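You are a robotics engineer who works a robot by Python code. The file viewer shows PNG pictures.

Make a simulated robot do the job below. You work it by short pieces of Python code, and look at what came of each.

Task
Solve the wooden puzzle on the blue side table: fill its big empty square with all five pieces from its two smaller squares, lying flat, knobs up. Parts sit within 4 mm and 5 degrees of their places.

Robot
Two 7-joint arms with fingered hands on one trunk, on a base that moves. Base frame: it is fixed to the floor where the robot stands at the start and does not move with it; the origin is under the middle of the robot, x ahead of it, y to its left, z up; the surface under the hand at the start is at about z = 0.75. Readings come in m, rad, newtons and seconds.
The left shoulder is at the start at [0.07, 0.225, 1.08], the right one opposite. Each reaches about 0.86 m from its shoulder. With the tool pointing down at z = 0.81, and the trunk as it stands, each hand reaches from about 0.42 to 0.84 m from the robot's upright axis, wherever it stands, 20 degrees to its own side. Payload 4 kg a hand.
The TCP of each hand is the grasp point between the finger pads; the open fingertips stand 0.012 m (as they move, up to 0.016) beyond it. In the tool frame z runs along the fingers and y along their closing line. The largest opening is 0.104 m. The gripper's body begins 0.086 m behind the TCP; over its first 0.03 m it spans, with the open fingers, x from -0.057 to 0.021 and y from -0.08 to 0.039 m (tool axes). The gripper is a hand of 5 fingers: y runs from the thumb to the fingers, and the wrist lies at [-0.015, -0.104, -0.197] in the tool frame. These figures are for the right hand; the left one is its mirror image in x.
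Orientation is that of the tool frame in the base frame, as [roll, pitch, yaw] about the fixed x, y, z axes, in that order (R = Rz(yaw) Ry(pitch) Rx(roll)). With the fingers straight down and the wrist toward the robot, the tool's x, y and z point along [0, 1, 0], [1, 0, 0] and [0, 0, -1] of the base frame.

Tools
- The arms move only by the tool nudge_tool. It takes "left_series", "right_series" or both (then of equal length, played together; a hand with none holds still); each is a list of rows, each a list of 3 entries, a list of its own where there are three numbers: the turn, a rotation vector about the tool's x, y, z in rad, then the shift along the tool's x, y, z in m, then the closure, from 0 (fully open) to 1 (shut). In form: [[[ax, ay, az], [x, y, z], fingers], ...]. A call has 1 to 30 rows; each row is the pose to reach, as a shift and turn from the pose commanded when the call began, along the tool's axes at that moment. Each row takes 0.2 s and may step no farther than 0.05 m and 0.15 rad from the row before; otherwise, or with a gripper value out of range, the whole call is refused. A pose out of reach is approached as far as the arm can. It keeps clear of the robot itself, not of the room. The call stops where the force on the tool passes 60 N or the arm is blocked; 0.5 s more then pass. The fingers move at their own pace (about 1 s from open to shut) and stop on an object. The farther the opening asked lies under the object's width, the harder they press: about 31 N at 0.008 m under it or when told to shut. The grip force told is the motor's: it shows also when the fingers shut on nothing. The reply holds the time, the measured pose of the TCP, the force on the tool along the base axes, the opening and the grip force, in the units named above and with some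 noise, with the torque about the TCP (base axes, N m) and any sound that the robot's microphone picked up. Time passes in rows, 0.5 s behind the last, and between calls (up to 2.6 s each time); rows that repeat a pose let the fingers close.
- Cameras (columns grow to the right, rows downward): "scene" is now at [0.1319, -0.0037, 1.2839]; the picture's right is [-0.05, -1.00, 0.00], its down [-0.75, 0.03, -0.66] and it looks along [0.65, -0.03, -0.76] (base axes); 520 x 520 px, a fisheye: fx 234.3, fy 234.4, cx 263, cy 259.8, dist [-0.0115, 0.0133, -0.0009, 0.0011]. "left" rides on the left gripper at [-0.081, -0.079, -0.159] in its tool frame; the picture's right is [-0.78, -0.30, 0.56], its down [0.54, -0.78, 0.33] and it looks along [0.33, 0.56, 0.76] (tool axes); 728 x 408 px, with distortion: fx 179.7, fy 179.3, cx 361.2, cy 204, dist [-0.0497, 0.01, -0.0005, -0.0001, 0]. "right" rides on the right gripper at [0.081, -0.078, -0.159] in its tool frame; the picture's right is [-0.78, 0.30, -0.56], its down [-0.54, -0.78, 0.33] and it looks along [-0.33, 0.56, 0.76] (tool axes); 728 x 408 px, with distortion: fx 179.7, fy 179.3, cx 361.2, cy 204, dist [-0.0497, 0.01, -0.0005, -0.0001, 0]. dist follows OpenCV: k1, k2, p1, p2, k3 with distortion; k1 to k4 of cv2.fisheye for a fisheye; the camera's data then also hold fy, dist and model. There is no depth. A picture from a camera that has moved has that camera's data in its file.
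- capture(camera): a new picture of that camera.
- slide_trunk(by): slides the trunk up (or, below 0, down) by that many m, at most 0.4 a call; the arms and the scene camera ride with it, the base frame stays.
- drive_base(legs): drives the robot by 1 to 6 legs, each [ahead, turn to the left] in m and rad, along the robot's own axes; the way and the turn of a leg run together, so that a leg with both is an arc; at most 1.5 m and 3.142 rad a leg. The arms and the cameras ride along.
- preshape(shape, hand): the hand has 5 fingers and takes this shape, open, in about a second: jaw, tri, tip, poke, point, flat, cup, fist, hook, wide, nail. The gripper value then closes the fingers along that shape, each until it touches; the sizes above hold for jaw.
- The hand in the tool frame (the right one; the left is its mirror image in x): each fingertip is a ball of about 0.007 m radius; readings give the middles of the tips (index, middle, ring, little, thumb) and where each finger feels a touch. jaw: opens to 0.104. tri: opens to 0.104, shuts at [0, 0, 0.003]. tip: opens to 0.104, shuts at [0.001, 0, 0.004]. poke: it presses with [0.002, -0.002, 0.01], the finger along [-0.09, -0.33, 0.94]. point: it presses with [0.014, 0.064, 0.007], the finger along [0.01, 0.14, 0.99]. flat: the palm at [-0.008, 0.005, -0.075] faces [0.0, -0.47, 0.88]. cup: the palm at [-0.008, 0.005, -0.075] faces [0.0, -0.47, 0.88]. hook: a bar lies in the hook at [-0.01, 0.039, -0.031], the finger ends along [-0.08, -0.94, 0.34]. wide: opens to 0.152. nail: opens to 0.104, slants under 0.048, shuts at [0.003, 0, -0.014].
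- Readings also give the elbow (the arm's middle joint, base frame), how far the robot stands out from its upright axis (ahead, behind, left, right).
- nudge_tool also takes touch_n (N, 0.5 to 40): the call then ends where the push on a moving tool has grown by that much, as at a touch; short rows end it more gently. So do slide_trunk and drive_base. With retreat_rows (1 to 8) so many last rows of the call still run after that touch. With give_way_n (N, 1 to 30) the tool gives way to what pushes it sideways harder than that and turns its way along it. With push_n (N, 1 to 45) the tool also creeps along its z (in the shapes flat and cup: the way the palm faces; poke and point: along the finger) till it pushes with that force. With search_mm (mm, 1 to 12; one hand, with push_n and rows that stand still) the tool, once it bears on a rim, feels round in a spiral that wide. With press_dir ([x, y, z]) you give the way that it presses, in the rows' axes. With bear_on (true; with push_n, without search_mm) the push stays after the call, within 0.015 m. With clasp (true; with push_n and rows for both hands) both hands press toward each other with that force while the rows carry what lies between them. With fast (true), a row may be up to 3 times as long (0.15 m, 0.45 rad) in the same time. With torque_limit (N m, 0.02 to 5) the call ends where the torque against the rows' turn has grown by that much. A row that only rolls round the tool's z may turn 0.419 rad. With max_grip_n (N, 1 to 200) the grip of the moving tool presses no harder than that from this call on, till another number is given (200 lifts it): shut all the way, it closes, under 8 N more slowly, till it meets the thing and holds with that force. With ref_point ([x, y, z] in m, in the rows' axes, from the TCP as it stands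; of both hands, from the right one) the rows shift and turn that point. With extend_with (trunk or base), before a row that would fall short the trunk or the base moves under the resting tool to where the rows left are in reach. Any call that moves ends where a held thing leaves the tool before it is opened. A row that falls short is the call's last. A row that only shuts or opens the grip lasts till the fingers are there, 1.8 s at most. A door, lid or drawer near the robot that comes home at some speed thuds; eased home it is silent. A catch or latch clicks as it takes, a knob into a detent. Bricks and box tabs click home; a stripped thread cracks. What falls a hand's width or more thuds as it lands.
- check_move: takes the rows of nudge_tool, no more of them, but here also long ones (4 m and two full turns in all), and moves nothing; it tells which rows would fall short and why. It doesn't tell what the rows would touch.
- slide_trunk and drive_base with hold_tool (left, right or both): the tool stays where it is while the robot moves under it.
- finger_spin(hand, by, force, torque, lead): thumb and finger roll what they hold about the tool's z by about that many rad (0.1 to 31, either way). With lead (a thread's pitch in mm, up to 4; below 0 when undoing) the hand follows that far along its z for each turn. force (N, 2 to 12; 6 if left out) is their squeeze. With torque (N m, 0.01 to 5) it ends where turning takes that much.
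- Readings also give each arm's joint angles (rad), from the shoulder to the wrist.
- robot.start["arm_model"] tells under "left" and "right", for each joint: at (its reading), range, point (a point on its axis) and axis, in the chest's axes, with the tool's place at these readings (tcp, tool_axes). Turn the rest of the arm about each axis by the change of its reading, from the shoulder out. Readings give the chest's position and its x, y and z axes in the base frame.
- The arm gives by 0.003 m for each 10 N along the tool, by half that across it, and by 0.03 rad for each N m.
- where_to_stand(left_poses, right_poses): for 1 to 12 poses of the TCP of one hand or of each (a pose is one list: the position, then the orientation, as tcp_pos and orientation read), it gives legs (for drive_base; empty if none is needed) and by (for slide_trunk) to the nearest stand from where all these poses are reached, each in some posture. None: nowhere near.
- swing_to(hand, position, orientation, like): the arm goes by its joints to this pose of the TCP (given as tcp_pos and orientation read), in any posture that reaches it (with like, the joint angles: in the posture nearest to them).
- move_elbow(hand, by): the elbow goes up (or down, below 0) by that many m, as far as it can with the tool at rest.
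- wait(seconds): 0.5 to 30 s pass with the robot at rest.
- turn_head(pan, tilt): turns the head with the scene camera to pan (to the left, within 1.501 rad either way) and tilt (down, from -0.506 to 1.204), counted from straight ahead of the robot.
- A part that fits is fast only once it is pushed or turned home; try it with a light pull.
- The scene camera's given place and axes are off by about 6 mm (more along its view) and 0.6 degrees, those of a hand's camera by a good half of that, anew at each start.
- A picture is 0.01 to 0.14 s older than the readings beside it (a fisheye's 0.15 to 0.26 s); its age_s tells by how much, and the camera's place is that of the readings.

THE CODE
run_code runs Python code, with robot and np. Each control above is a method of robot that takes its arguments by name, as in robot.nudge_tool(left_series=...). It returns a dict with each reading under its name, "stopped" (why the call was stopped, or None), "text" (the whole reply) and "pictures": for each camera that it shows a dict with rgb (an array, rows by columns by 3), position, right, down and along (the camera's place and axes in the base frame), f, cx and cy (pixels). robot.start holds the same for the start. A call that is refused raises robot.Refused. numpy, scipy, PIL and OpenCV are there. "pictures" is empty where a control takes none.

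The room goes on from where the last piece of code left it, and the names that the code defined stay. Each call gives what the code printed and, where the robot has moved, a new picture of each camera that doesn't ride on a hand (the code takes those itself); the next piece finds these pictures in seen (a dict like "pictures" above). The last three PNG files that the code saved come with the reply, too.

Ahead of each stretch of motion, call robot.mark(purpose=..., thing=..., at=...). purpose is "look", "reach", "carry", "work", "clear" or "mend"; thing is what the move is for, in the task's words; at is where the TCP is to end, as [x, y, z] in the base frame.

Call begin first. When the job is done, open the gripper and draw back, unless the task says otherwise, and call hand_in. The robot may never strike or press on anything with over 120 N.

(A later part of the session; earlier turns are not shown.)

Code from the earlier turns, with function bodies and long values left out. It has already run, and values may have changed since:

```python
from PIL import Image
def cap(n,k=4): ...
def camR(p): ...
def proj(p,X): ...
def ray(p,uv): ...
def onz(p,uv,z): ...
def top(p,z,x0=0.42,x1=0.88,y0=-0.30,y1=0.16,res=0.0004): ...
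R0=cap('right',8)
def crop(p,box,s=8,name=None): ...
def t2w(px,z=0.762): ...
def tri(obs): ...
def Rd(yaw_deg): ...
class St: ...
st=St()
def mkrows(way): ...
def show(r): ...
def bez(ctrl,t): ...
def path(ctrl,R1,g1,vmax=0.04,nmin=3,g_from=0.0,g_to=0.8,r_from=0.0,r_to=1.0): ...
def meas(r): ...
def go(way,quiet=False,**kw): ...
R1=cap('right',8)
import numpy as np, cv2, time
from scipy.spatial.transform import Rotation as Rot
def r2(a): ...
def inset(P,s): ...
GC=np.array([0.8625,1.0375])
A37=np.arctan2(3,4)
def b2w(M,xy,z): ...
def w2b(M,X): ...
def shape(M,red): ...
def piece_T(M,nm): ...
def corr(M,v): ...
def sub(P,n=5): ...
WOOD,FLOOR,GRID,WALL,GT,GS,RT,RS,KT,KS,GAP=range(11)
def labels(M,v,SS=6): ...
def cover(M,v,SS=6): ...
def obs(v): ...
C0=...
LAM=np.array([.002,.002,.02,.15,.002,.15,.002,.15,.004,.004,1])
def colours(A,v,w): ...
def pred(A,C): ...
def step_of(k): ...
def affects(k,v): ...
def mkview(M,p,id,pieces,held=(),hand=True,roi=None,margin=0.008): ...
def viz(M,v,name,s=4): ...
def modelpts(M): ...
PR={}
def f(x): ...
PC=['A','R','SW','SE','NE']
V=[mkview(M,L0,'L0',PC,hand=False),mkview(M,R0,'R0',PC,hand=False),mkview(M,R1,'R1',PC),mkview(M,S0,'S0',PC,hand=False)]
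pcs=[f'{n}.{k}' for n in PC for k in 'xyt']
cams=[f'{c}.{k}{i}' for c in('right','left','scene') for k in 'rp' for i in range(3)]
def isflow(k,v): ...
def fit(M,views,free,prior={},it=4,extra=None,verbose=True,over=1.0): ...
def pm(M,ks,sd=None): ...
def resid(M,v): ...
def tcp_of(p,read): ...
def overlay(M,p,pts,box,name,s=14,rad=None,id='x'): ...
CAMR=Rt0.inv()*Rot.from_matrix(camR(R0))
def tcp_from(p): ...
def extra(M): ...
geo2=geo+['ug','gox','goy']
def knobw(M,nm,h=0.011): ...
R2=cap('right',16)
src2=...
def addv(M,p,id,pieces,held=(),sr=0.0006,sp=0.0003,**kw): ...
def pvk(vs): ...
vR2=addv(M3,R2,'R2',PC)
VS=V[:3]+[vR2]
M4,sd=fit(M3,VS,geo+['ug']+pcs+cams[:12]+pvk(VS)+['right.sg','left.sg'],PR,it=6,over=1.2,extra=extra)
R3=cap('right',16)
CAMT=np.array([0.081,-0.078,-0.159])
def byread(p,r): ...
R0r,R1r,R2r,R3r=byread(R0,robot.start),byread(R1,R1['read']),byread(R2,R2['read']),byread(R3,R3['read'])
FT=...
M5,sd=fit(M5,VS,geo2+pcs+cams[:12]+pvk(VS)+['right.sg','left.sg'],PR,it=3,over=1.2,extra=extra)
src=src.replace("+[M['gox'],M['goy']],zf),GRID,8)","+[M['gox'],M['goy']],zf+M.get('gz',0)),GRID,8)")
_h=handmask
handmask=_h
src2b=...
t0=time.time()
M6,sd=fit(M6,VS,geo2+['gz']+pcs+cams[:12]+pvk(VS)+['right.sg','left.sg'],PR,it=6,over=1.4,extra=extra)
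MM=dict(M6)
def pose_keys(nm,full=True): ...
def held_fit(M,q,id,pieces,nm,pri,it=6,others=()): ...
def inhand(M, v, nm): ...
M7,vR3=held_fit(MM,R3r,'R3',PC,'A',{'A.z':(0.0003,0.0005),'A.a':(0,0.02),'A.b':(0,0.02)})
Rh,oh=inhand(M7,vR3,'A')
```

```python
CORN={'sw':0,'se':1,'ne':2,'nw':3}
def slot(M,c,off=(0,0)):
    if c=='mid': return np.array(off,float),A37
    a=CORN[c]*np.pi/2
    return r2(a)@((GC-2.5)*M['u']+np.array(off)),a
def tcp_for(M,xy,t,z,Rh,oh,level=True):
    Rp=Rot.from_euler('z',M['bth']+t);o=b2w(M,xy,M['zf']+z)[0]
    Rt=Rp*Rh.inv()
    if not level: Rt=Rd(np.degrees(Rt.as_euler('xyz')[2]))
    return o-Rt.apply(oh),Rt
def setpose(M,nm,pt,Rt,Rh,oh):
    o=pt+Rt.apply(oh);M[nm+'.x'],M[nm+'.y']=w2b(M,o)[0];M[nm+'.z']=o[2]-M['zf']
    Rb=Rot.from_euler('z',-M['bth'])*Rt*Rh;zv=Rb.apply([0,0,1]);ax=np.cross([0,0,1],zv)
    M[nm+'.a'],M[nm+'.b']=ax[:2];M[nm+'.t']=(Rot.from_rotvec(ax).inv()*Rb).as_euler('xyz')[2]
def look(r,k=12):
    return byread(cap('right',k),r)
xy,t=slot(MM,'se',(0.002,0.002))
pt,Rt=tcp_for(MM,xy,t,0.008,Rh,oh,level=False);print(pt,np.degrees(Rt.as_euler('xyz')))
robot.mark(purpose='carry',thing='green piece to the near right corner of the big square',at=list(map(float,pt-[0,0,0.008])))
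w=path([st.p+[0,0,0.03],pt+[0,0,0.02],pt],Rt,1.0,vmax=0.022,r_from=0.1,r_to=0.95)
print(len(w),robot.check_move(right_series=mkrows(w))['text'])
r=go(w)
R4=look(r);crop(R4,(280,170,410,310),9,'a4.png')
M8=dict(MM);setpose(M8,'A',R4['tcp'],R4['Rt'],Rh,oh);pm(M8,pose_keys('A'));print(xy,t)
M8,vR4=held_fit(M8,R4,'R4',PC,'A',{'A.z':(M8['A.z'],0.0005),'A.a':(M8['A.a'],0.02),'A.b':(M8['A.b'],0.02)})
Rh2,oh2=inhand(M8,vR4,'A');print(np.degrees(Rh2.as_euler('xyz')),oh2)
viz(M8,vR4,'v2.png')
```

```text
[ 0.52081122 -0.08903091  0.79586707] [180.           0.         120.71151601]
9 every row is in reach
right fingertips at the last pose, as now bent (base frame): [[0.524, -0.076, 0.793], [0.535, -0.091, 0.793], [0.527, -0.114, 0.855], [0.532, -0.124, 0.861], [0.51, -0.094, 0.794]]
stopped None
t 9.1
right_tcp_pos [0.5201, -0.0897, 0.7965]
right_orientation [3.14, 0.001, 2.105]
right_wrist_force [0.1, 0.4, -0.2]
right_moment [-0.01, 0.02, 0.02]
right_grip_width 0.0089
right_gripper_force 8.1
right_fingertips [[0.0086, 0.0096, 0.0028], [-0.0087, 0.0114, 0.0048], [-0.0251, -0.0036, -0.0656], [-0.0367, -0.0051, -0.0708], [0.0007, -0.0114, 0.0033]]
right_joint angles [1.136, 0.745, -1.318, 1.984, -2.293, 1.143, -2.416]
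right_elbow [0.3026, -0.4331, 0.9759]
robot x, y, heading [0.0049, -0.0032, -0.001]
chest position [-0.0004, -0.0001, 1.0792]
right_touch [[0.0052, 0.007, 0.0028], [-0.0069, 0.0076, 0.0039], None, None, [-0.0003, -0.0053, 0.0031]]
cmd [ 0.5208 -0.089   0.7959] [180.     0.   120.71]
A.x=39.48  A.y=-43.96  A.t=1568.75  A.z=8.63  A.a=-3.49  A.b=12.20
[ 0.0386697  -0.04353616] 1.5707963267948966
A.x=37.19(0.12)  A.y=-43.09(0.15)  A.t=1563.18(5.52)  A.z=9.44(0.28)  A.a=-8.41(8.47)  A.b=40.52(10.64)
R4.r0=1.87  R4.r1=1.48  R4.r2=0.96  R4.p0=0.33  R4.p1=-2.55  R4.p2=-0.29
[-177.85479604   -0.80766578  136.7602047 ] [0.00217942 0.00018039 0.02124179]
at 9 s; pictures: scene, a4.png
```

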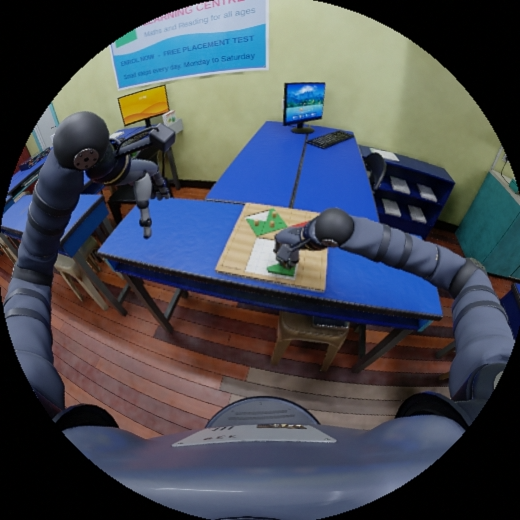

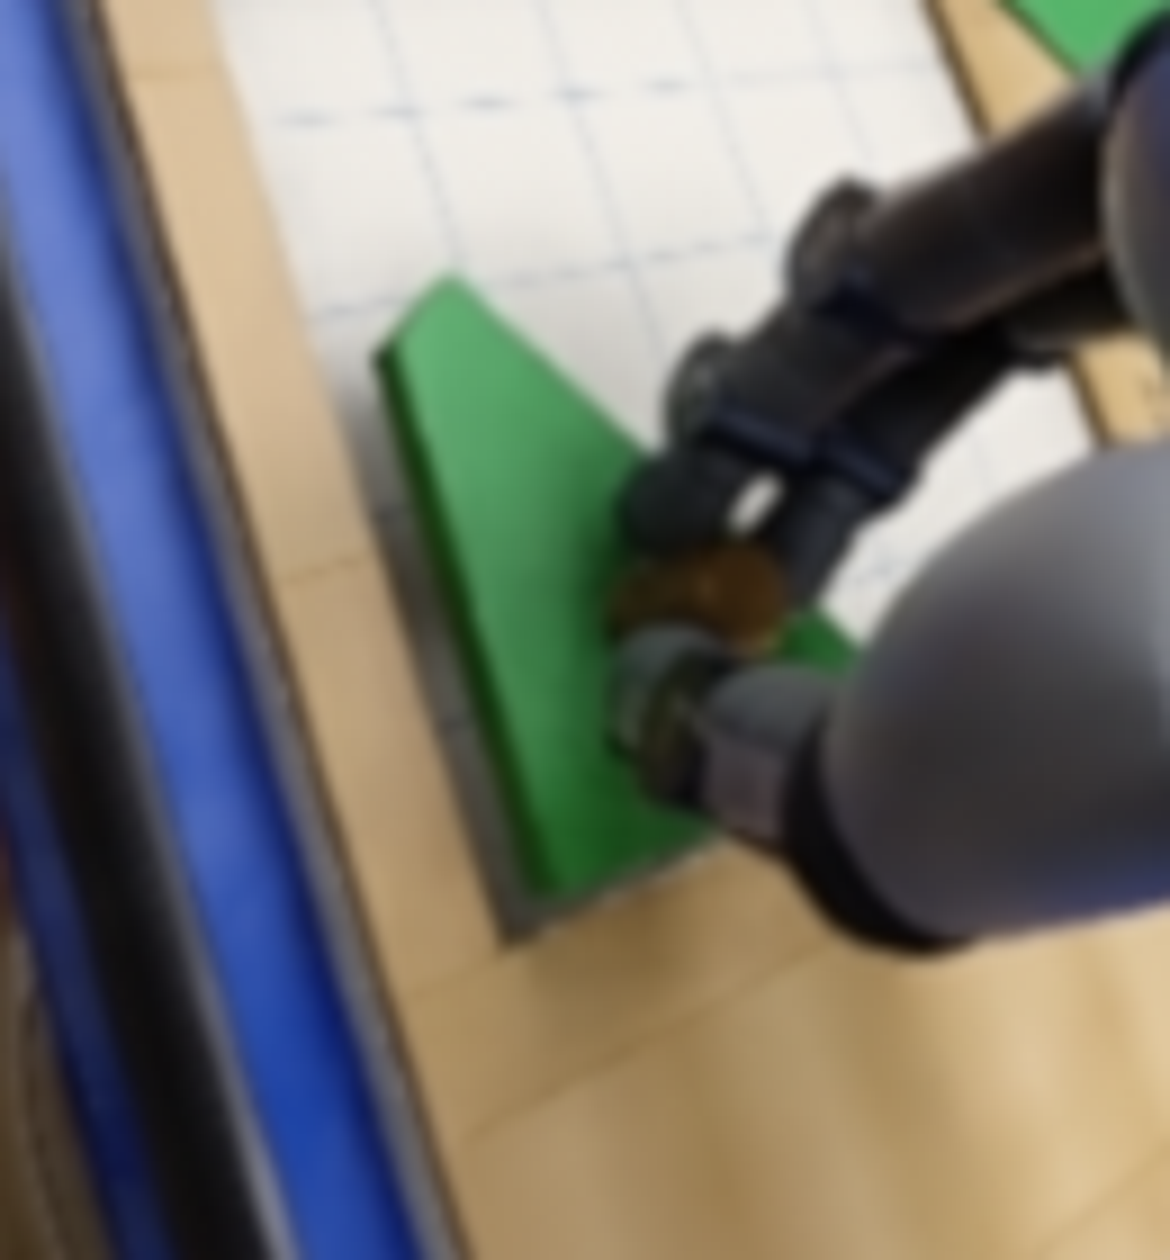

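View /workdir/runs/start0/v2.png

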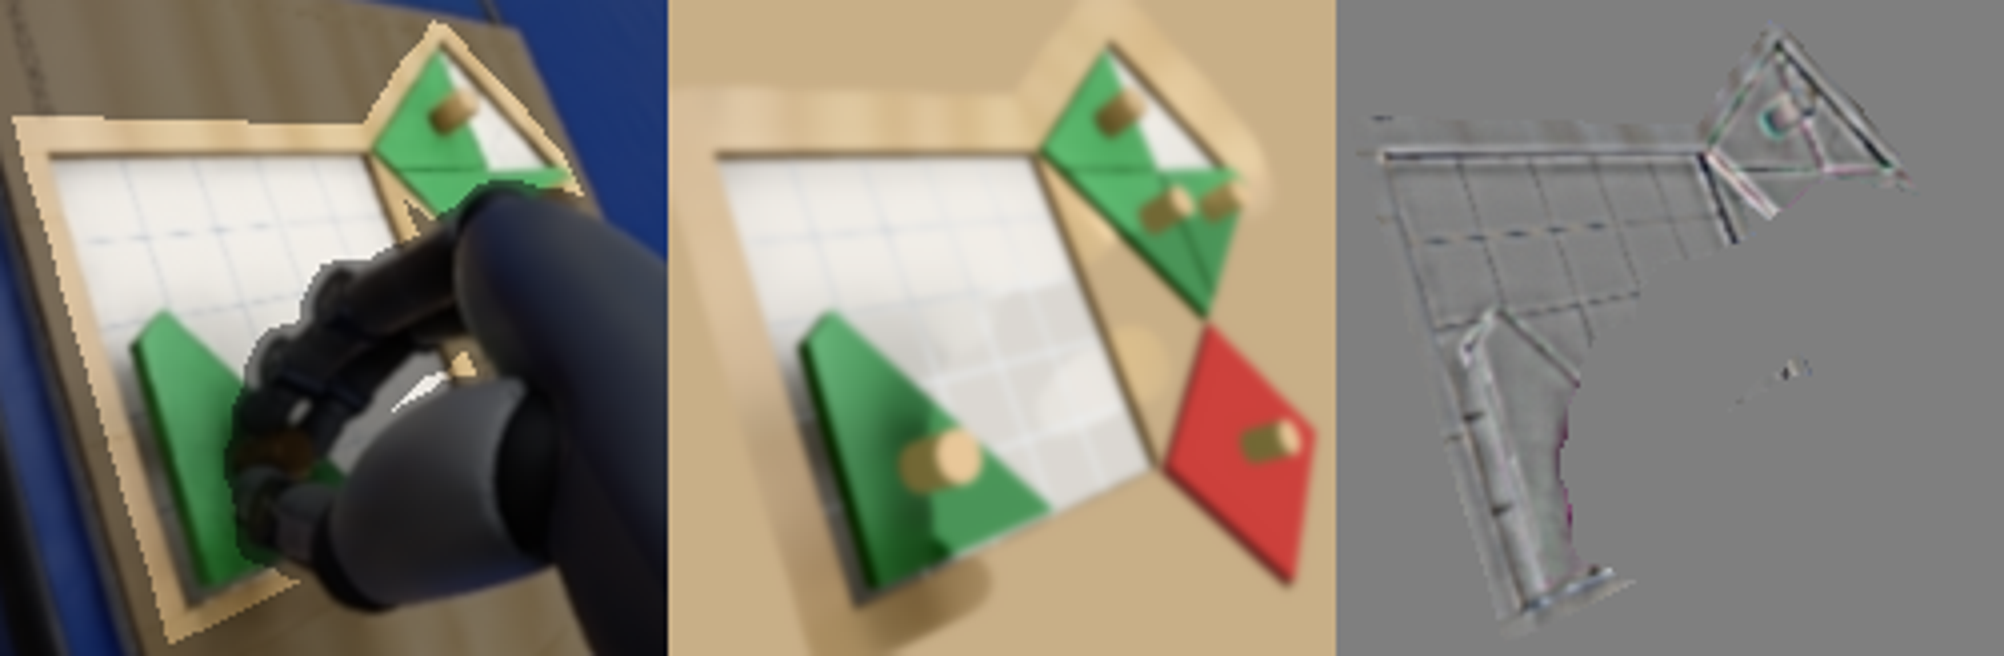

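```python
raw4=cap('right',1);print('given - byread',raw4['position']-R4['position'])
for a,b in ((R0,R0r),(R1,R1r),(R2,R2r),(R3,R3r)): print(a['position']-b['position'], b['Rt'].inv().apply(a['position']-b['tcp']))
print(R4['Rt'].inv().apply(raw4['position']-R4['tcp']))
# give the held piece its own name in each view
def rename(M,v,old,new):
    for k in 'xytzab': M[f'{new}.{k}']=M.get(f'{old}.{k}',0)
    v['pieces']=[new if n==old else n for n in v['pieces']];v['held']=tuple(new if n==old else n for n in v['held'])
M9=dict(M8)
rename(M9,vR4,'A','A4')
for k in 'xyt': M9['A.'+k]=MM['A.'+k]
for k in 'zab': M9['A.'+k]=0
P=dict(PR)
for i in range(3): P[f'R4.r{i}']=(0,0.003);P[f'R4.p{i}']=(0,0.003)
P.update({'A4.z':(0.009,0.002),'A4.a':(0,0.02),'A4.b':(0.01,0.02)})
M9,sd=fit(M9,[vR4],pose_keys('A4')+pvk([vR4]),P,it=10,over=1.3)
pm(M9,pose_keys('A4')+pvk([vR4]),sd)
viz(M9,vR4,'v2.png')
```

```text
given - byread [0.00066294 0.00069474 0.00100378]
[-1.30338855e-04  5.71047047e-05  1.00550801e-03] [ 0.08105613 -0.07812873 -0.16000577]
[ 1.90979037e-04  5.47118715e-05 -1.73341369e-03] [ 0.0810565  -0.077813   -0.15726621]
[ 0.00013291  0.00132299 -0.00024586] [ 0.08232326 -0.07786681 -0.15875573]
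[ 0.00021324  0.00146485 -0.0003276 ] [ 0.0824651  -0.07778668 -0.15867357]
[ 0.08125888 -0.07707244 -0.16000117]
0 [0.0222] maxstep 1.51
1 [0.0223] maxstep 0.6
2 [0.022] maxstep 0.47
3 [0.0221] maxstep 0.22
4 [0.022] maxstep 0.16
5 [0.0222] maxstep 0.23
6 [0.0221] maxstep 0.21
7 [0.0222] maxstep 0.12
8 [0.0219] maxstep 0.14
9 [0.0222] maxstep 0.29
A4.x=36.95(0.11)  A4.y=-43.16(0.21)  A4.t=1544.10(4.13)  A4.z=9.97(0.26)  A4.a=6.56(9.12)  A4.b=7.54(7.09)  R4.r0=0.93(1.34)  R4.r1=3.60(1.00)  R4.r2=1.00(0.93)  R4.p0=-0.27(0.26)  R4.p1=-2.97(0.37)  R4.p2=0.12(0.20)
at 9 s; pictures: none, as the robot has not moved
```

View /workdir/runs/start0/v2.png

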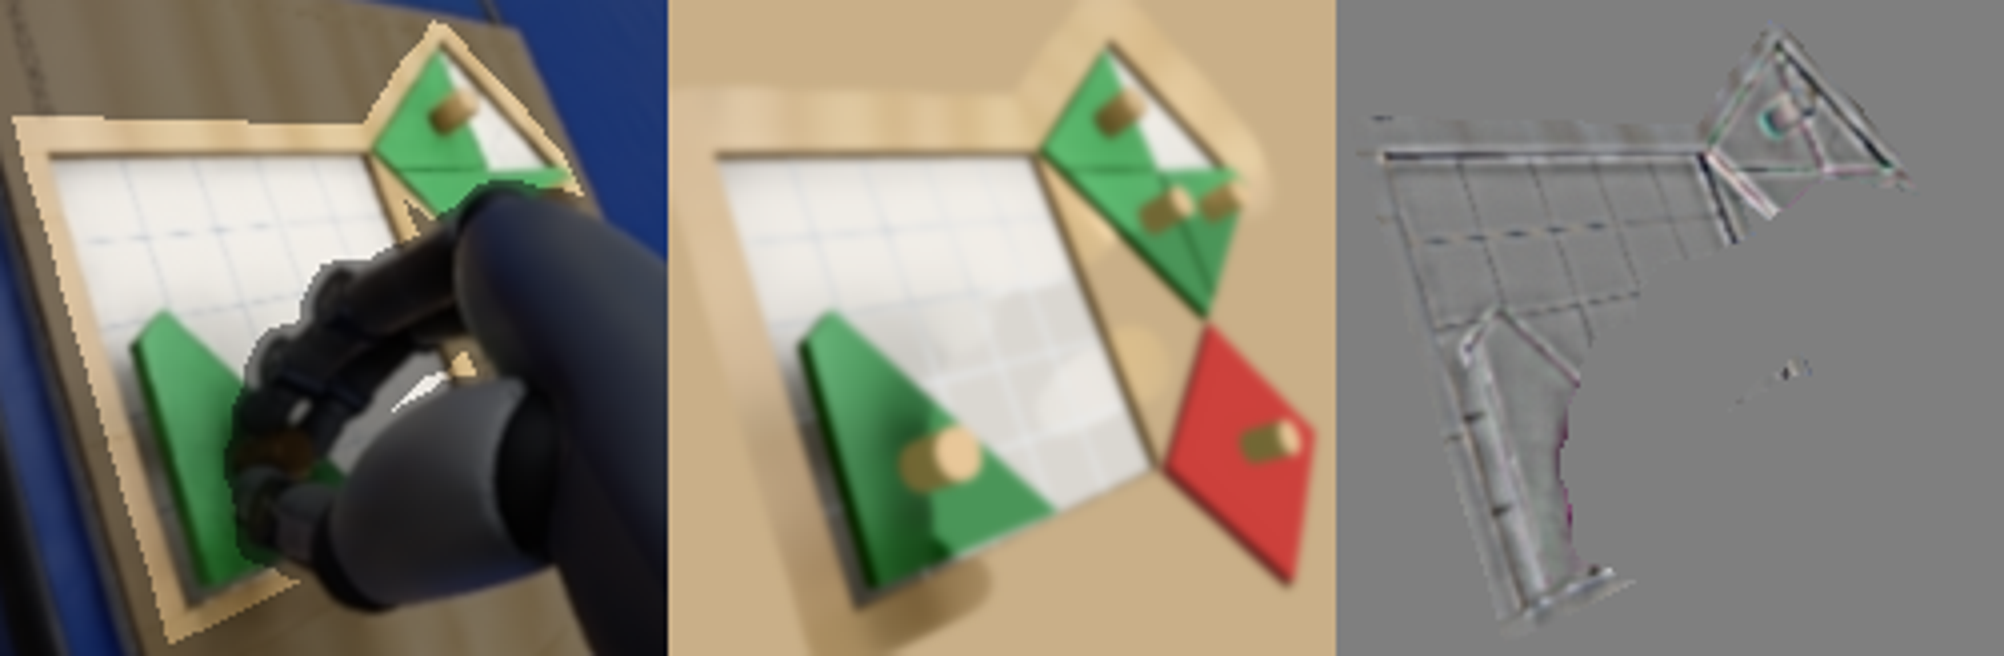

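```python
def bvec(M,d): return np.r_[r2(M['bth'])@np.array(d[:2]),d[2]]
def rel(M,steps,dyaw=0,g=None,nyaw=3):
    way=[]
    for i,d in enumerate(steps):
        way.append((st.p+bvec(M,np.array(d)*1e-3),Rot.from_euler('z',np.radians(dyaw)*min(1,(i+1)/nyaw))*st.R,st.g if g is None else g))
    return way
steps=[(0.4,-0.1,-2),(1.0,-0.3,-5),(1.5,-0.6,-7.3),(2.2,-1.2,-8.3),(3.0,-1.9,-8.8),(3.8,-2.6,-9.0),(4.5,-3.2,-9.2),(5.0,-3.7,-9.3),(5.0,-3.7,-9.3)]
r=go(rel(MM,steps,0.7),touch_n=5)
print(r.get('right_mean force'))
R5=look(r);crop(R5,(280,170,410,310),9,'a5.png')
M10=dict(M9);setpose(M10,'A',R5['tcp'],R5['Rt'],Rh,oh);M10['A.x']-=0.0025;M10['A.y']+=0.0008;M10['A.z']=0.001;pm(M10,pose_keys('A'))
for k in 'rp':
    for i in range(3): M10[f'R5.{k}{i}']=M9[f'R4.{k}{i}']
def held_fit(M,q,id,pieces,nm,pri,it=7,others=(),sr=0.002,sp=0.002):
    M=dict(M);v=addv(M,q,id,pieces,held=(nm,),sr=sr,sp=sp)
    if M.get(nm+'.z',0)<0.004: v['held']=()
    P=dict(PR);P.update(pri)
    M,sd=fit(M,[v],pose_keys(nm)+pvk([v])+list(others),P,it=it,verbose=False,over=1.2)
    pm(M,pose_keys(nm)+list(others),sd);pm(M,pvk([v]))
    return M,v
M10,vR5=held_fit(M10,R5,'R5',PC,'A',{'A.z':(0.0005,0.001),'A.a':(0,0.015),'A.b':(0,0.015)})
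viz(M10,vR5,'v2.png')
```

```text
stopped None
t 11.0
right_tcp_pos [0.5163, -0.092, 0.7887]
right_orientation [3.14, 0.0, 2.124]
right_wrist_force [1.1, 0.3, 0.9]
right_moment [0.04, -0.01, 0.0]
right_grip_width 0.0089
right_gripper_force 8.3
right_fingertips [[0.0086, 0.0096, 0.0028], [-0.0087, 0.0114, 0.0048], [-0.0251, -0.0036, -0.0656], [-0.0367, -0.0051, -0.0708], [0.0007, -0.0114, 0.0033]]
right_joint angles [1.117, 0.763, -1.328, 1.991, -2.304, 1.115, -2.431]
right_elbow [0.2985, -0.4376, 0.9746]
robot x, y, heading [0.0049, -0.0032, -0.001]
chest position [-0.0003, -0.0001, 1.0792]
right_touch [[0.005, 0.0069, 0.0032], [-0.0062, 0.0078, 0.0047], None, None, [-0.0003, -0.0046, 0.0025]]
cmd [ 0.5159 -0.0928  0.7866] [180.     0.   121.41]
None
A.x=40.25  A.y=-46.21  A.t=1585.76  A.z=1.00  A.a=-2.81  A.b=12.12
A.x=41.82(0.18)  A.y=-47.15(0.25)  A.t=1565.66(5.51)  A.z=1.94(0.41)  A.a=-13.85(7.49)  A.b=-10.73(8.60)
R5.r0=-0.03  R5.r1=0.01  R5.r2=0.81  R5.p0=-0.24  R5.p1=-1.47  R5.p2=0.44
at 11 s; pictures: scene, a5.png
```

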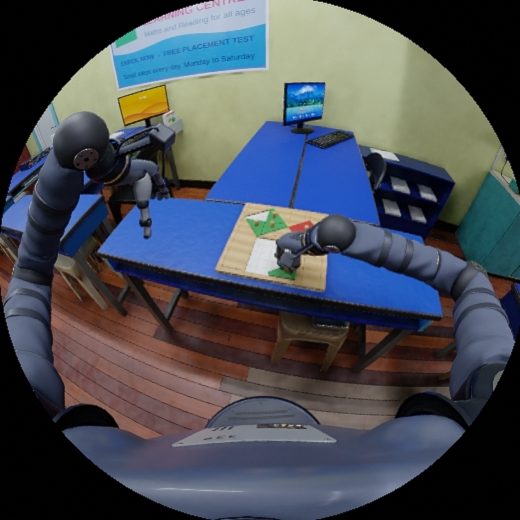

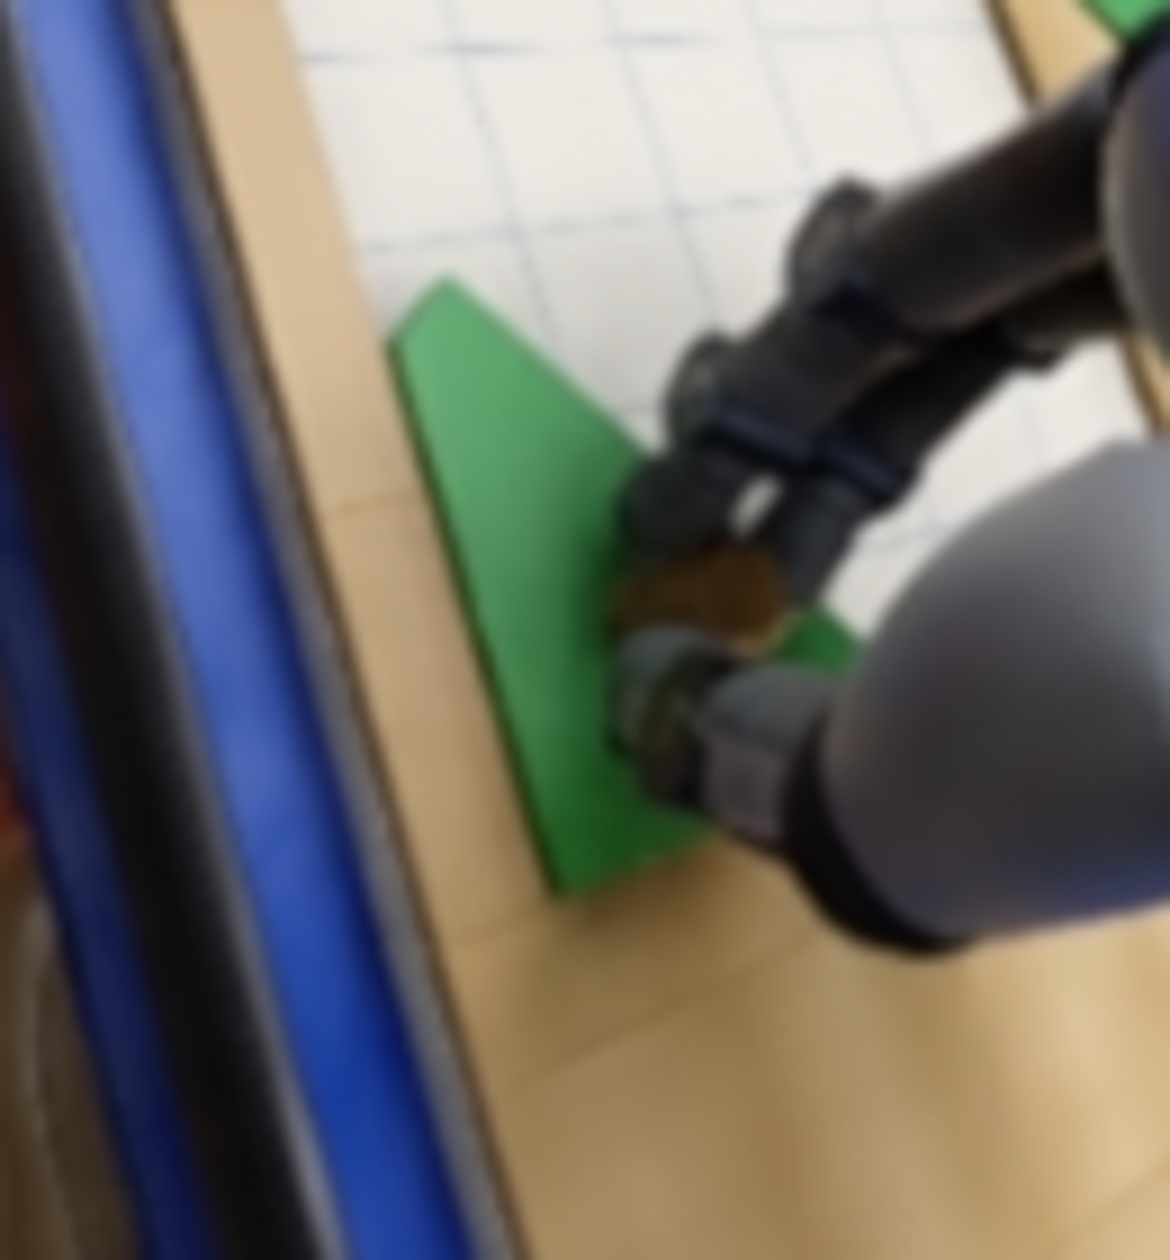

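View /workdir/runs/start0/v2.png

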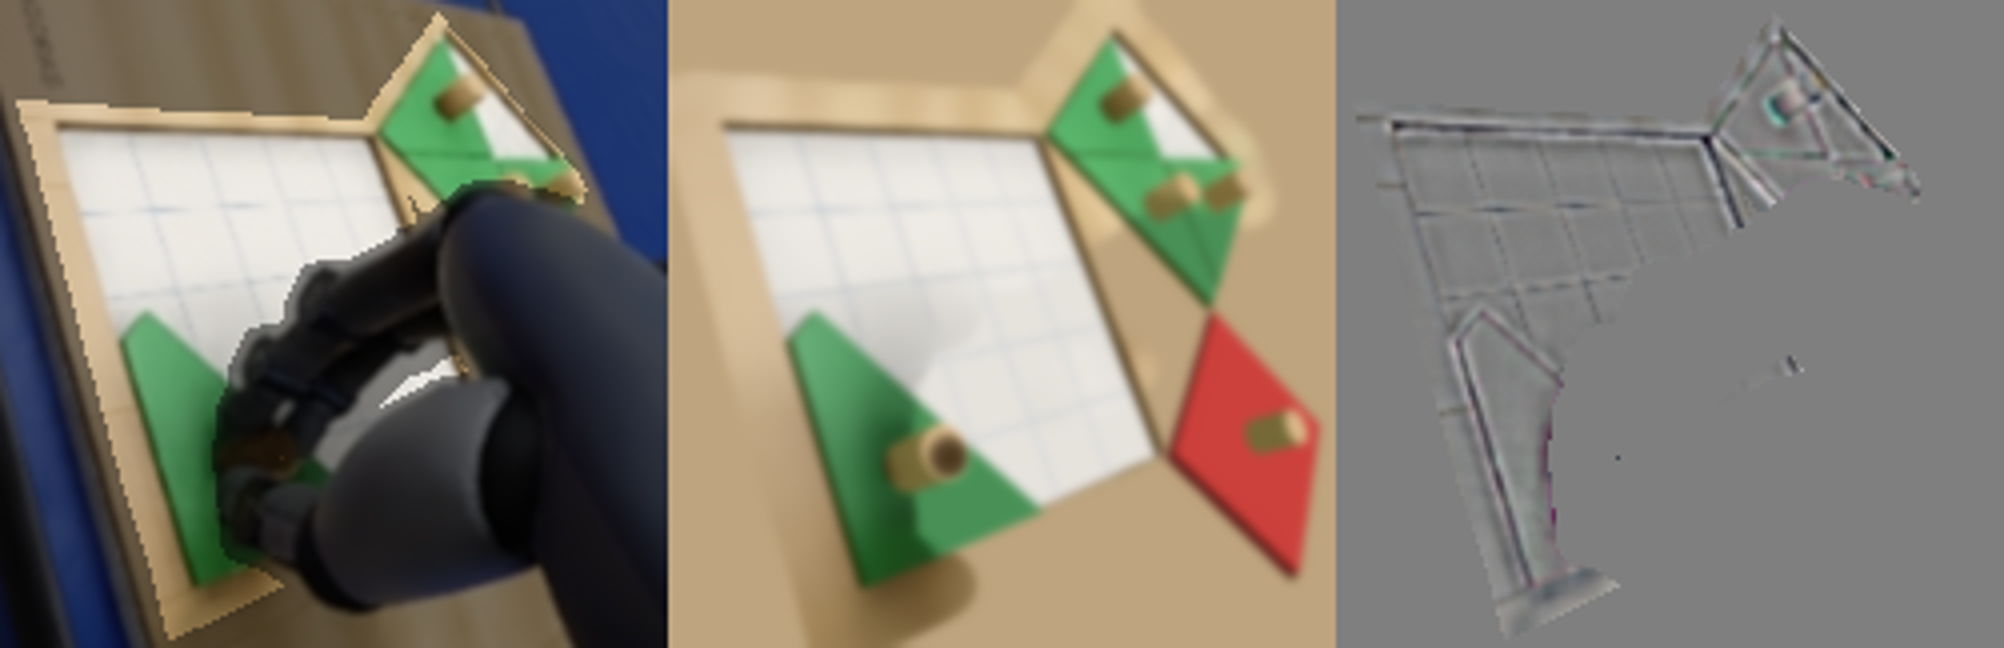

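```python
steps=[(0.3,-0.3,-0.7),(0.6,-0.6,-1.4),(0.8,-0.8,-2.0),(0.8,-0.8,-2.0),(0.8,-0.8,-2.0)]
r=go(rel(MM,steps),touch_n=3)
print(r.get('right_mean force'))
R6=look(r);crop(R6,(280,170,410,310),9,'a6.png')
print(robot.capture(camera='right')['pictures']['right']['position']-R6['position'])
M11=dict(M10)
for k in 'rp':
    for i in range(3): M11[f'R6.{k}{i}']=M10[f'R5.{k}{i}']
M11,vR6=held_fit(M11,R6,'R6',PC,'A',{'A.z':(0.0,0.001),'A.a':(0,0.01),'A.b':(0,0.01)})
```

```text
stopped None
t 12.2
right_tcp_pos [0.5153, -0.0935, 0.7869]
right_orientation [3.14, 0.0, 2.124]
right_wrist_force [0.8, 1.2, 3.5]
right_moment [0.02, 0.0, 0.02]
right_grip_width 0.0079
right_gripper_force 12.4
right_fingertips [[0.009, 0.0101, 0.0037], [-0.0105, 0.0113, 0.0044], [-0.0251, -0.0036, -0.0656], [-0.0367, -0.0051, -0.0708], [0.0009, -0.0101, 0.0023]]
right_joint angles [1.114, 0.766, -1.328, 1.993, -2.306, 1.11, -2.431]
right_elbow [0.2971, -0.44, 0.9725]
robot x, y, heading [0.0049, -0.0032, -0.001]
chest position [-0.0005, 0.0, 1.0792]
right_touch [[0.0052, 0.0073, 0.004], [-0.0059, 0.0075, 0.0046], None, None, [0.0008, -0.0053, 0.0023]]
cmd [ 0.5149 -0.0934  0.7846] [180.     0.   121.41]
[1.73, 1.06, 2.21]
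[ 0.00074042 -0.00023406 -0.00194139]
A.x=41.29(0.19)  A.y=-46.57(0.27)  A.t=1569.10(4.54)  A.z=0.17(0.37)  A.a=-5.35(7.18)  A.b=2.82(6.76)
R6.r0=1.30  R6.r1=2.02  R6.r2=0.91  R6.p0=-0.72  R6.p1=-2.10  R6.p2=0.50
at 12 s; pictures: scene, a6.png
```

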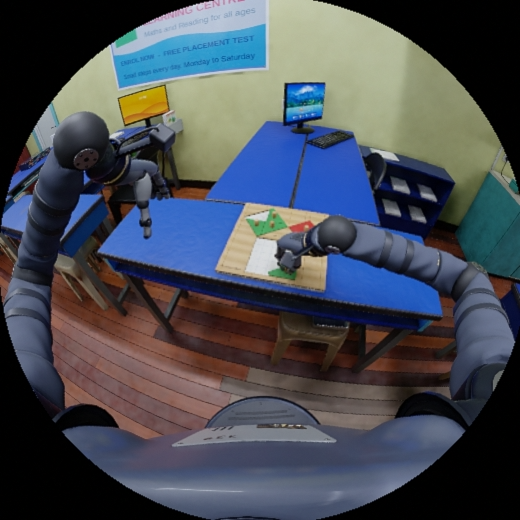

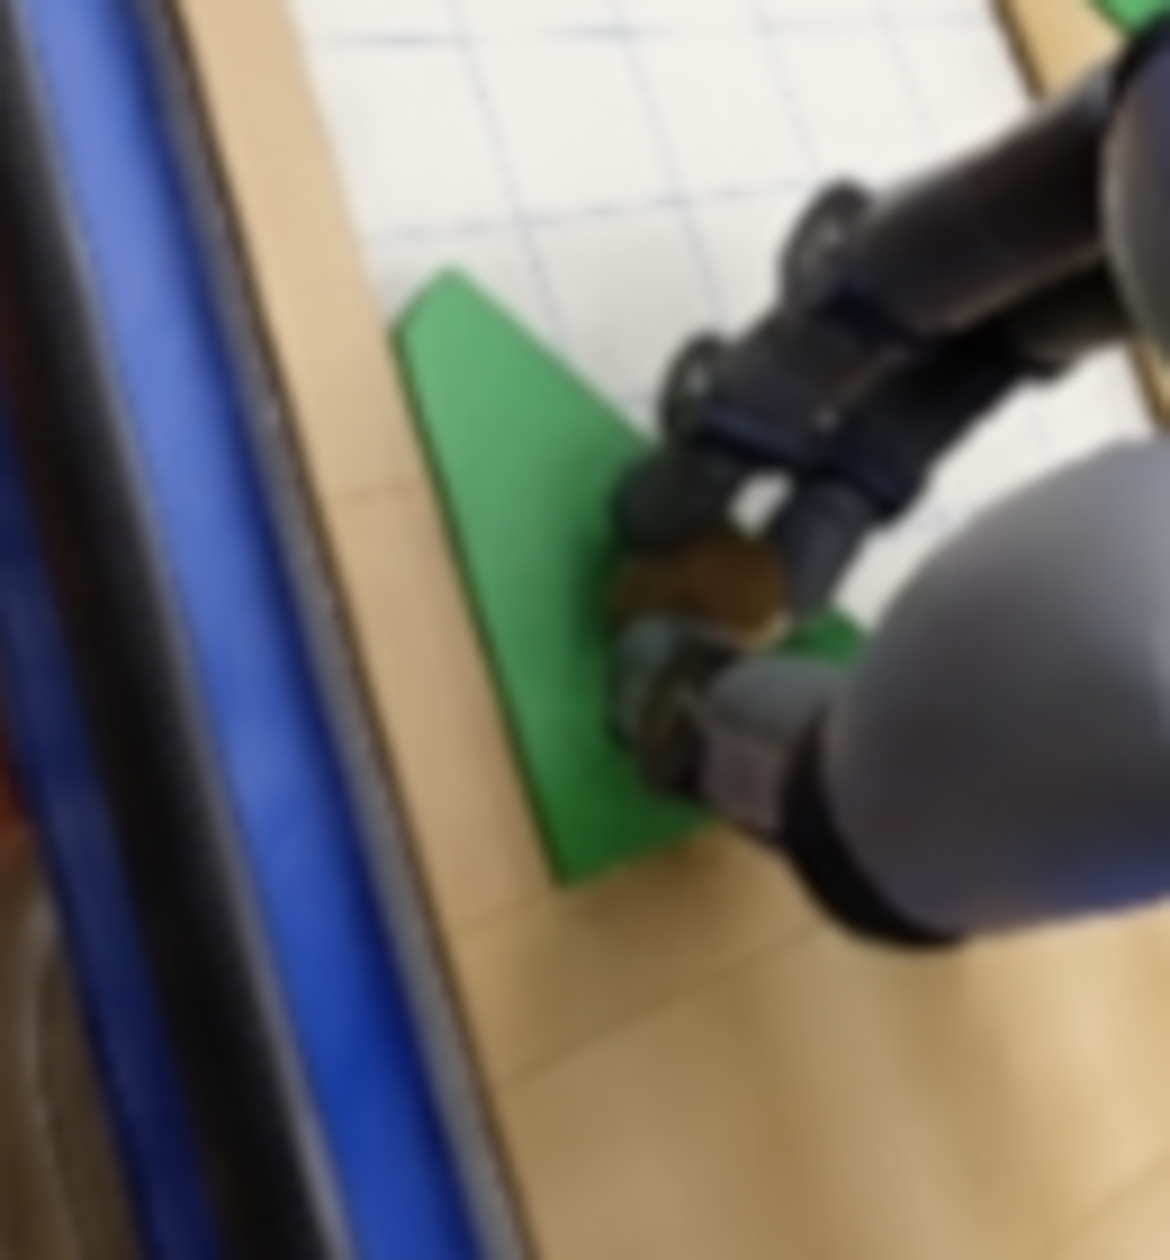

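```python
for k in 'xyt': MM['A.'+k]=M11['A.'+k]
for k in 'zab': MM['A.'+k]=0
robot.mark(purpose='clear',thing='green piece in the near right corner',at=list(map(float,st.p+[0,0,0.03])))
p_=st.p.copy()
r=go([(p_,st.R,0.72),(p_+[0,0,0.006],st.R,0.70),(p_+[0,0,0.018],st.R,0.70),(p_+[0.002,0.001,0.032],st.R,0.70)],quiet=True)
k=knobw(MM,'SW');print(k)
tgt=np.array([k[0]-0.001,k[1],0.818])
robot.mark(purpose='reach',thing='left green piece in the green square',at=[float(tgt[0]),float(tgt[1]),0.787])
w=path([st.p+[0.03,0.01,0.025],tgt+[-0.01,0,0.035],tgt],Rd(95),0.70,vmax=0.035)
print(len(w),robot.check_move(right_series=mkrows(w))['text'])
r=go(w)
R7=look(r);Image.fromarray(R7['rgb'].astype(np.uint8)).crop((200,100,520,408)).resize((1280,1232),Image.BICUBIC).save('a7.png')
```

```text
[ 0.71105466 -0.01493314  0.78492521]
10 every row is in reach
right fingertips at the last pose, as now bent (base frame): [[0.731, -0.004, 0.815], [0.732, -0.022, 0.815], [0.705, -0.04, 0.875], [0.704, -0.052, 0.881], [0.687, -0.017, 0.816]]
stopped None
t 16.6
right_tcp_pos [0.7105, -0.0146, 0.8189]
right_orientation [-3.138, -0.002, 1.661]
right_wrist_force [-0.4, -0.4, -0.4]
right_moment [-0.02, 0.0, 0.01]
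right_grip_width 0.0314
right_gripper_force 0.0
right_fingertips [[0.0085, 0.0219, 0.0033], [-0.0095, 0.0217, 0.004], [-0.0249, -0.0073, -0.0553], [-0.0363, -0.0089, -0.0615], [-0.0008, -0.0226, 0.0029]]
right_joint angles [1.328, 0.166, -1.325, 1.059, -2.347, 1.175, -2.292]
right_elbow [0.3887, -0.2608, 1.0015]
robot x, y, heading [0.0049, -0.0032, -0.001]
chest position [-0.0003, 0.0001, 1.0792]
cmd [ 0.7101 -0.0149  0.818 ] [180.   0.  95.]
at 17 s; pictures: scene, a7.png
```

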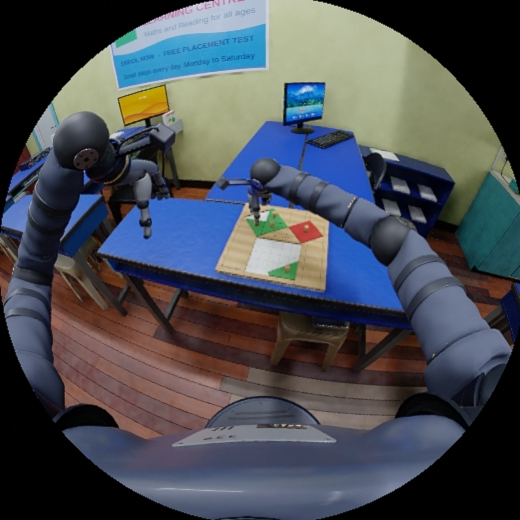

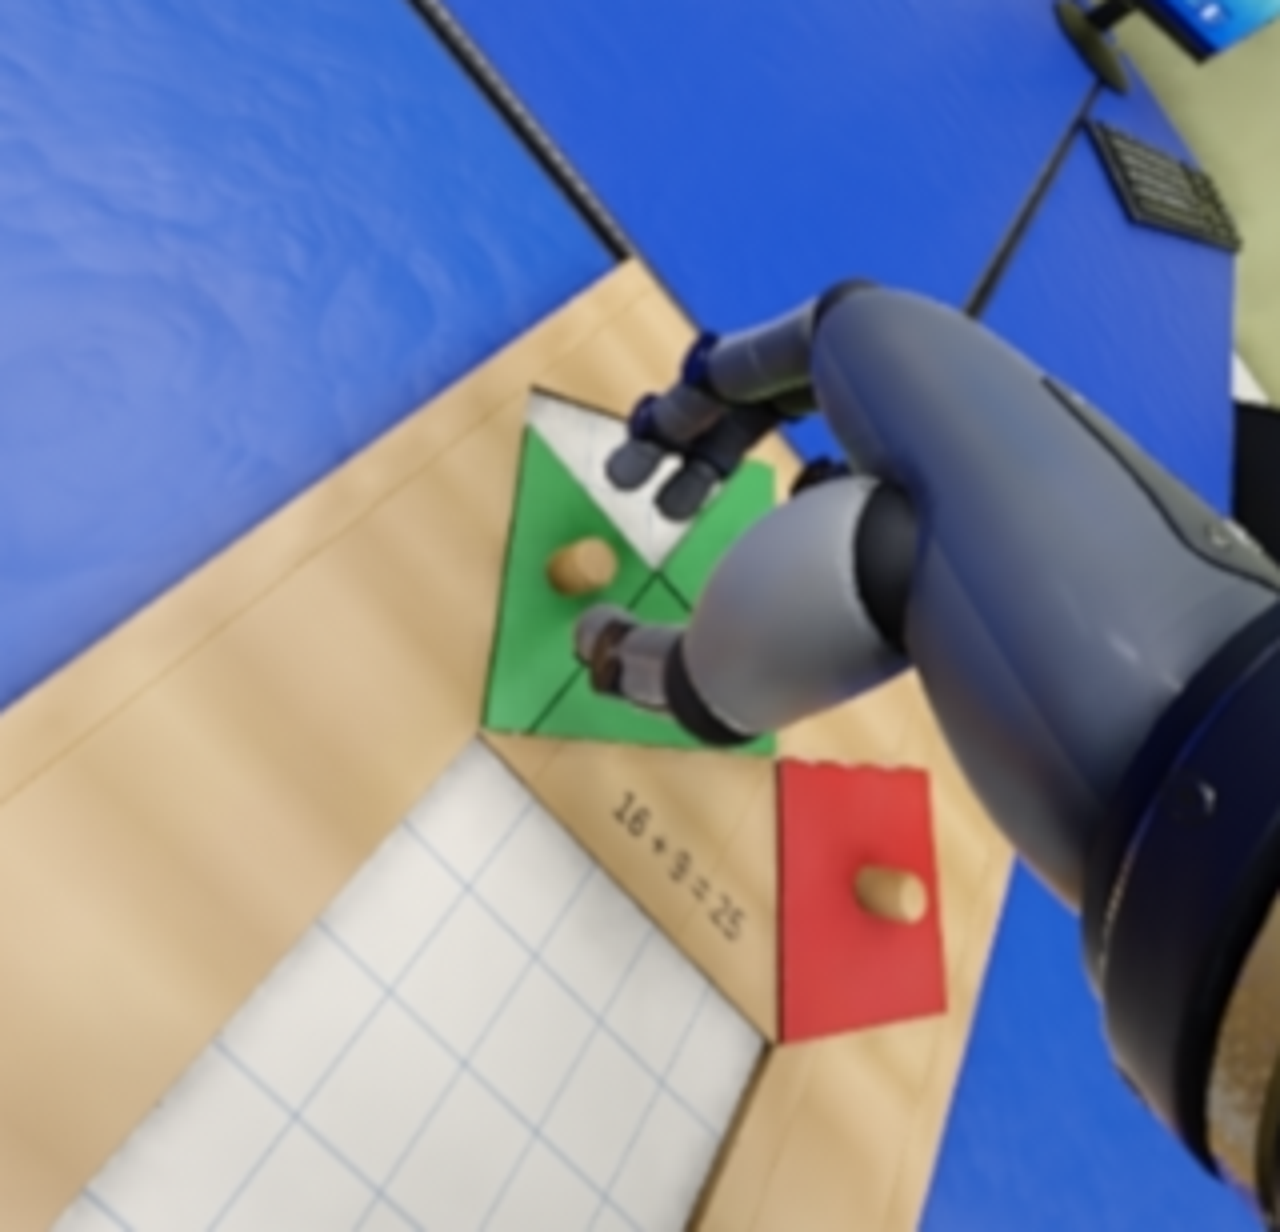

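```python
L7=cap('left',16)
Mj=dict(M6)
for k in 'xyt': Mj['A0.'+k]=M6['A.'+k];Mj['A.'+k]=MM['A.'+k]
for v in VS: v['pieces']=['A0' if n=='A' else n for n in v['pieces']]
for k in pvk([vR6]): Mj[k]=M11[k]
vR7=addv(Mj,R7,'R7',PC);vL7=addv(Mj,L7,'L7',PC)
Mj,sd=fit(Mj,[vR7,vL7],pvk([vR7,vL7])+pose_keys('A',False),{**PR,**{k:(0,0.003) for k in pvk([vR7,vL7])}},it=5)
pm(Mj,pvk([vR7,vL7])+pose_keys('A',False),sd)
VJ=VS+[vR6,vR7,vL7]
for v in VJ:
    for i in range(3): PR[f"{v['id']}.r{i}"]=(0,0.001);PR[f"{v['id']}.p{i}"]=(0,0.0006)
t0=time.time()
Mj,sd=fit(Mj,VJ,['bx','by','bth','zf']+cams[:12]+pvk(VJ),PR,it=2,extra=extra)
Mj,sd=fit(Mj,VJ,geo2+['gz']+pcs+pose_keys('A0',False)+cams[:12]+pvk(VJ),PR,it=3,over=1.3,extra=extra)
pm(Mj,geo2+['gz']+pcs+cams[:12],sd)
for v in VJ: pm(Mj,pvk([v]))
print(extra(Mj),time.time()-t0)
viz(Mj,vR7,'v2.png',3);viz(Mj,vL7,'v0.png')
```

```text
0 [0.0237 0.02  ] maxstep 1.82
1 [0.0214 0.0202] maxstep 1.42
2 [0.0197 0.02  ] maxstep 0.52
3 [0.0192 0.0202] maxstep 0.45
4 [0.019  0.0201] maxstep 0.3
R7.r0=-3.07(0.60)  R7.r1=-2.31(0.49)  R7.r2=-0.28(0.27)  R7.p0=0.33(0.13)  R7.p1=-0.94(0.14)  R7.p2=-1.47(0.11)  L7.r0=1.57(0.83)  L7.r1=-0.40(0.98)  L7.r2=-1.55(0.64)  L7.p0=0.51(0.44)  L7.p1=0.89(0.44)  L7.p2=0.46(0.42)  A.x=41.18(0.11)  A.y=-46.26(0.09)  A.t=1571.11(1.83)
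0 [0.0207 0.0157 0.0185 0.0202 0.02   0.0189 0.02  ] maxstep 5.8
1 [0.0207 0.0156 0.0186 0.0202 0.0201 0.019  0.02  ] maxstep 0.22
0 [0.0207 0.0156 0.0186 0.0202 0.0201 0.019  0.0201] maxstep 1.48
1 [0.0209 0.0155 0.0184 0.0202 0.0203 0.0185 0.0202] maxstep 1.3
2 [0.0209 0.0155 0.0184 0.0202 0.0202 0.0173 0.0203] maxstep 0.4
bx=573.60(0.82)  by=-63.16(0.62)  bth=-1844.60(2.06)  zf=765.23(1.17)  u=27.84(0.02)  c=-0.28(0.04)  d=3.59(0.03)  t=6.91(0.05)  s=1.04(0.02)  kr=7.34(0.02)  kh=19.27(0.06)  kx=0.00(0.04)  ky=-1.88(0.04)  gx=-58.24(0.05)  gy=148.57(0.07)  rx=79.20(0.07)  ry=127.87(0.08)  ug=27.85(0.04)  gox=0.22(0.09)  goy=-0.38(0.06)  gz=-1.08(0.13)  A.x=41.15(0.09)  A.y=-46.52(0.07)  A.t=1569.28(1.45)  R.x=78.29(0.06)  R.y=128.20(0.06)  R.t=644.99(0.88)  SW.x=-82.34(0.06)  SW.y=118.86(0.06)  SW.t=3143.38(1.13)  SE.x=-30.18(0.06)  SE.y=123.35(0.07)  SE.t=-1567.23(1.46)  NE.x=-34.50(0.06)  NE.y=176.58(0.09)  NE.t=-0.80(1.64)  right.r0=3.27(1.26)  right.r1=2.89(0.87)  right.r2=8.59(1.62)  right.p0=-0.35(0.46)  right.p1=1.55(0.51)  right.p2=1.02(1.38)  left.r0=-0.66(1.40)  left.r1=-1.22(1.18)  left.r2=-7.94(1.74)  left.p0=-1.21(1.02)  left.p1=0.68(0.79)  left.p2=5.98(1.29)
L0.r0=-0.29  L0.r1=0.16  L0.r2=-0.01  L0.p0=-0.12  L0.p1=-0.10  L0.p2=0.21
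R0.r0=-0.11  R0.r1=0.03  R0.r2=1.35  R0.p0=0.14  R0.p1=-0.35  R0.p2=-0.44
R1.r0=0.06  R1.r1=0.11  R1.r2=-0.22  R1.p0=0.31  R1.p1=0.20  R1.p2=0.93
R2.r0=0.37  R2.r1=0.13  R2.r2=-0.63  R2.p0=0.15  R2.p1=0.82  R2.p2=0.28
R6.r0=0.64  R6.r1=0.66  R6.r2=0.61  R6.p0=-0.03  R6.p1=-0.83  R6.p2=0.37
R7.r0=-0.80  R7.r1=-0.46  R7.r2=-0.69  R7.p0=-0.01  R7.p1=0.24  R7.p2=-1.07
L7.r0=0.25  L7.r1=-0.22  L7.r2=-0.38  L7.p0=0.05  L7.p1=0.14  L7.p2=0.13
[-0.98403122  0.28230789  0.52648508 -0.52362477 -0.5876852   0.20461874
 -0.42333274  0.03044542] 122.25045323371887
at 17 s; pictures: none, as the robot has not moved
```

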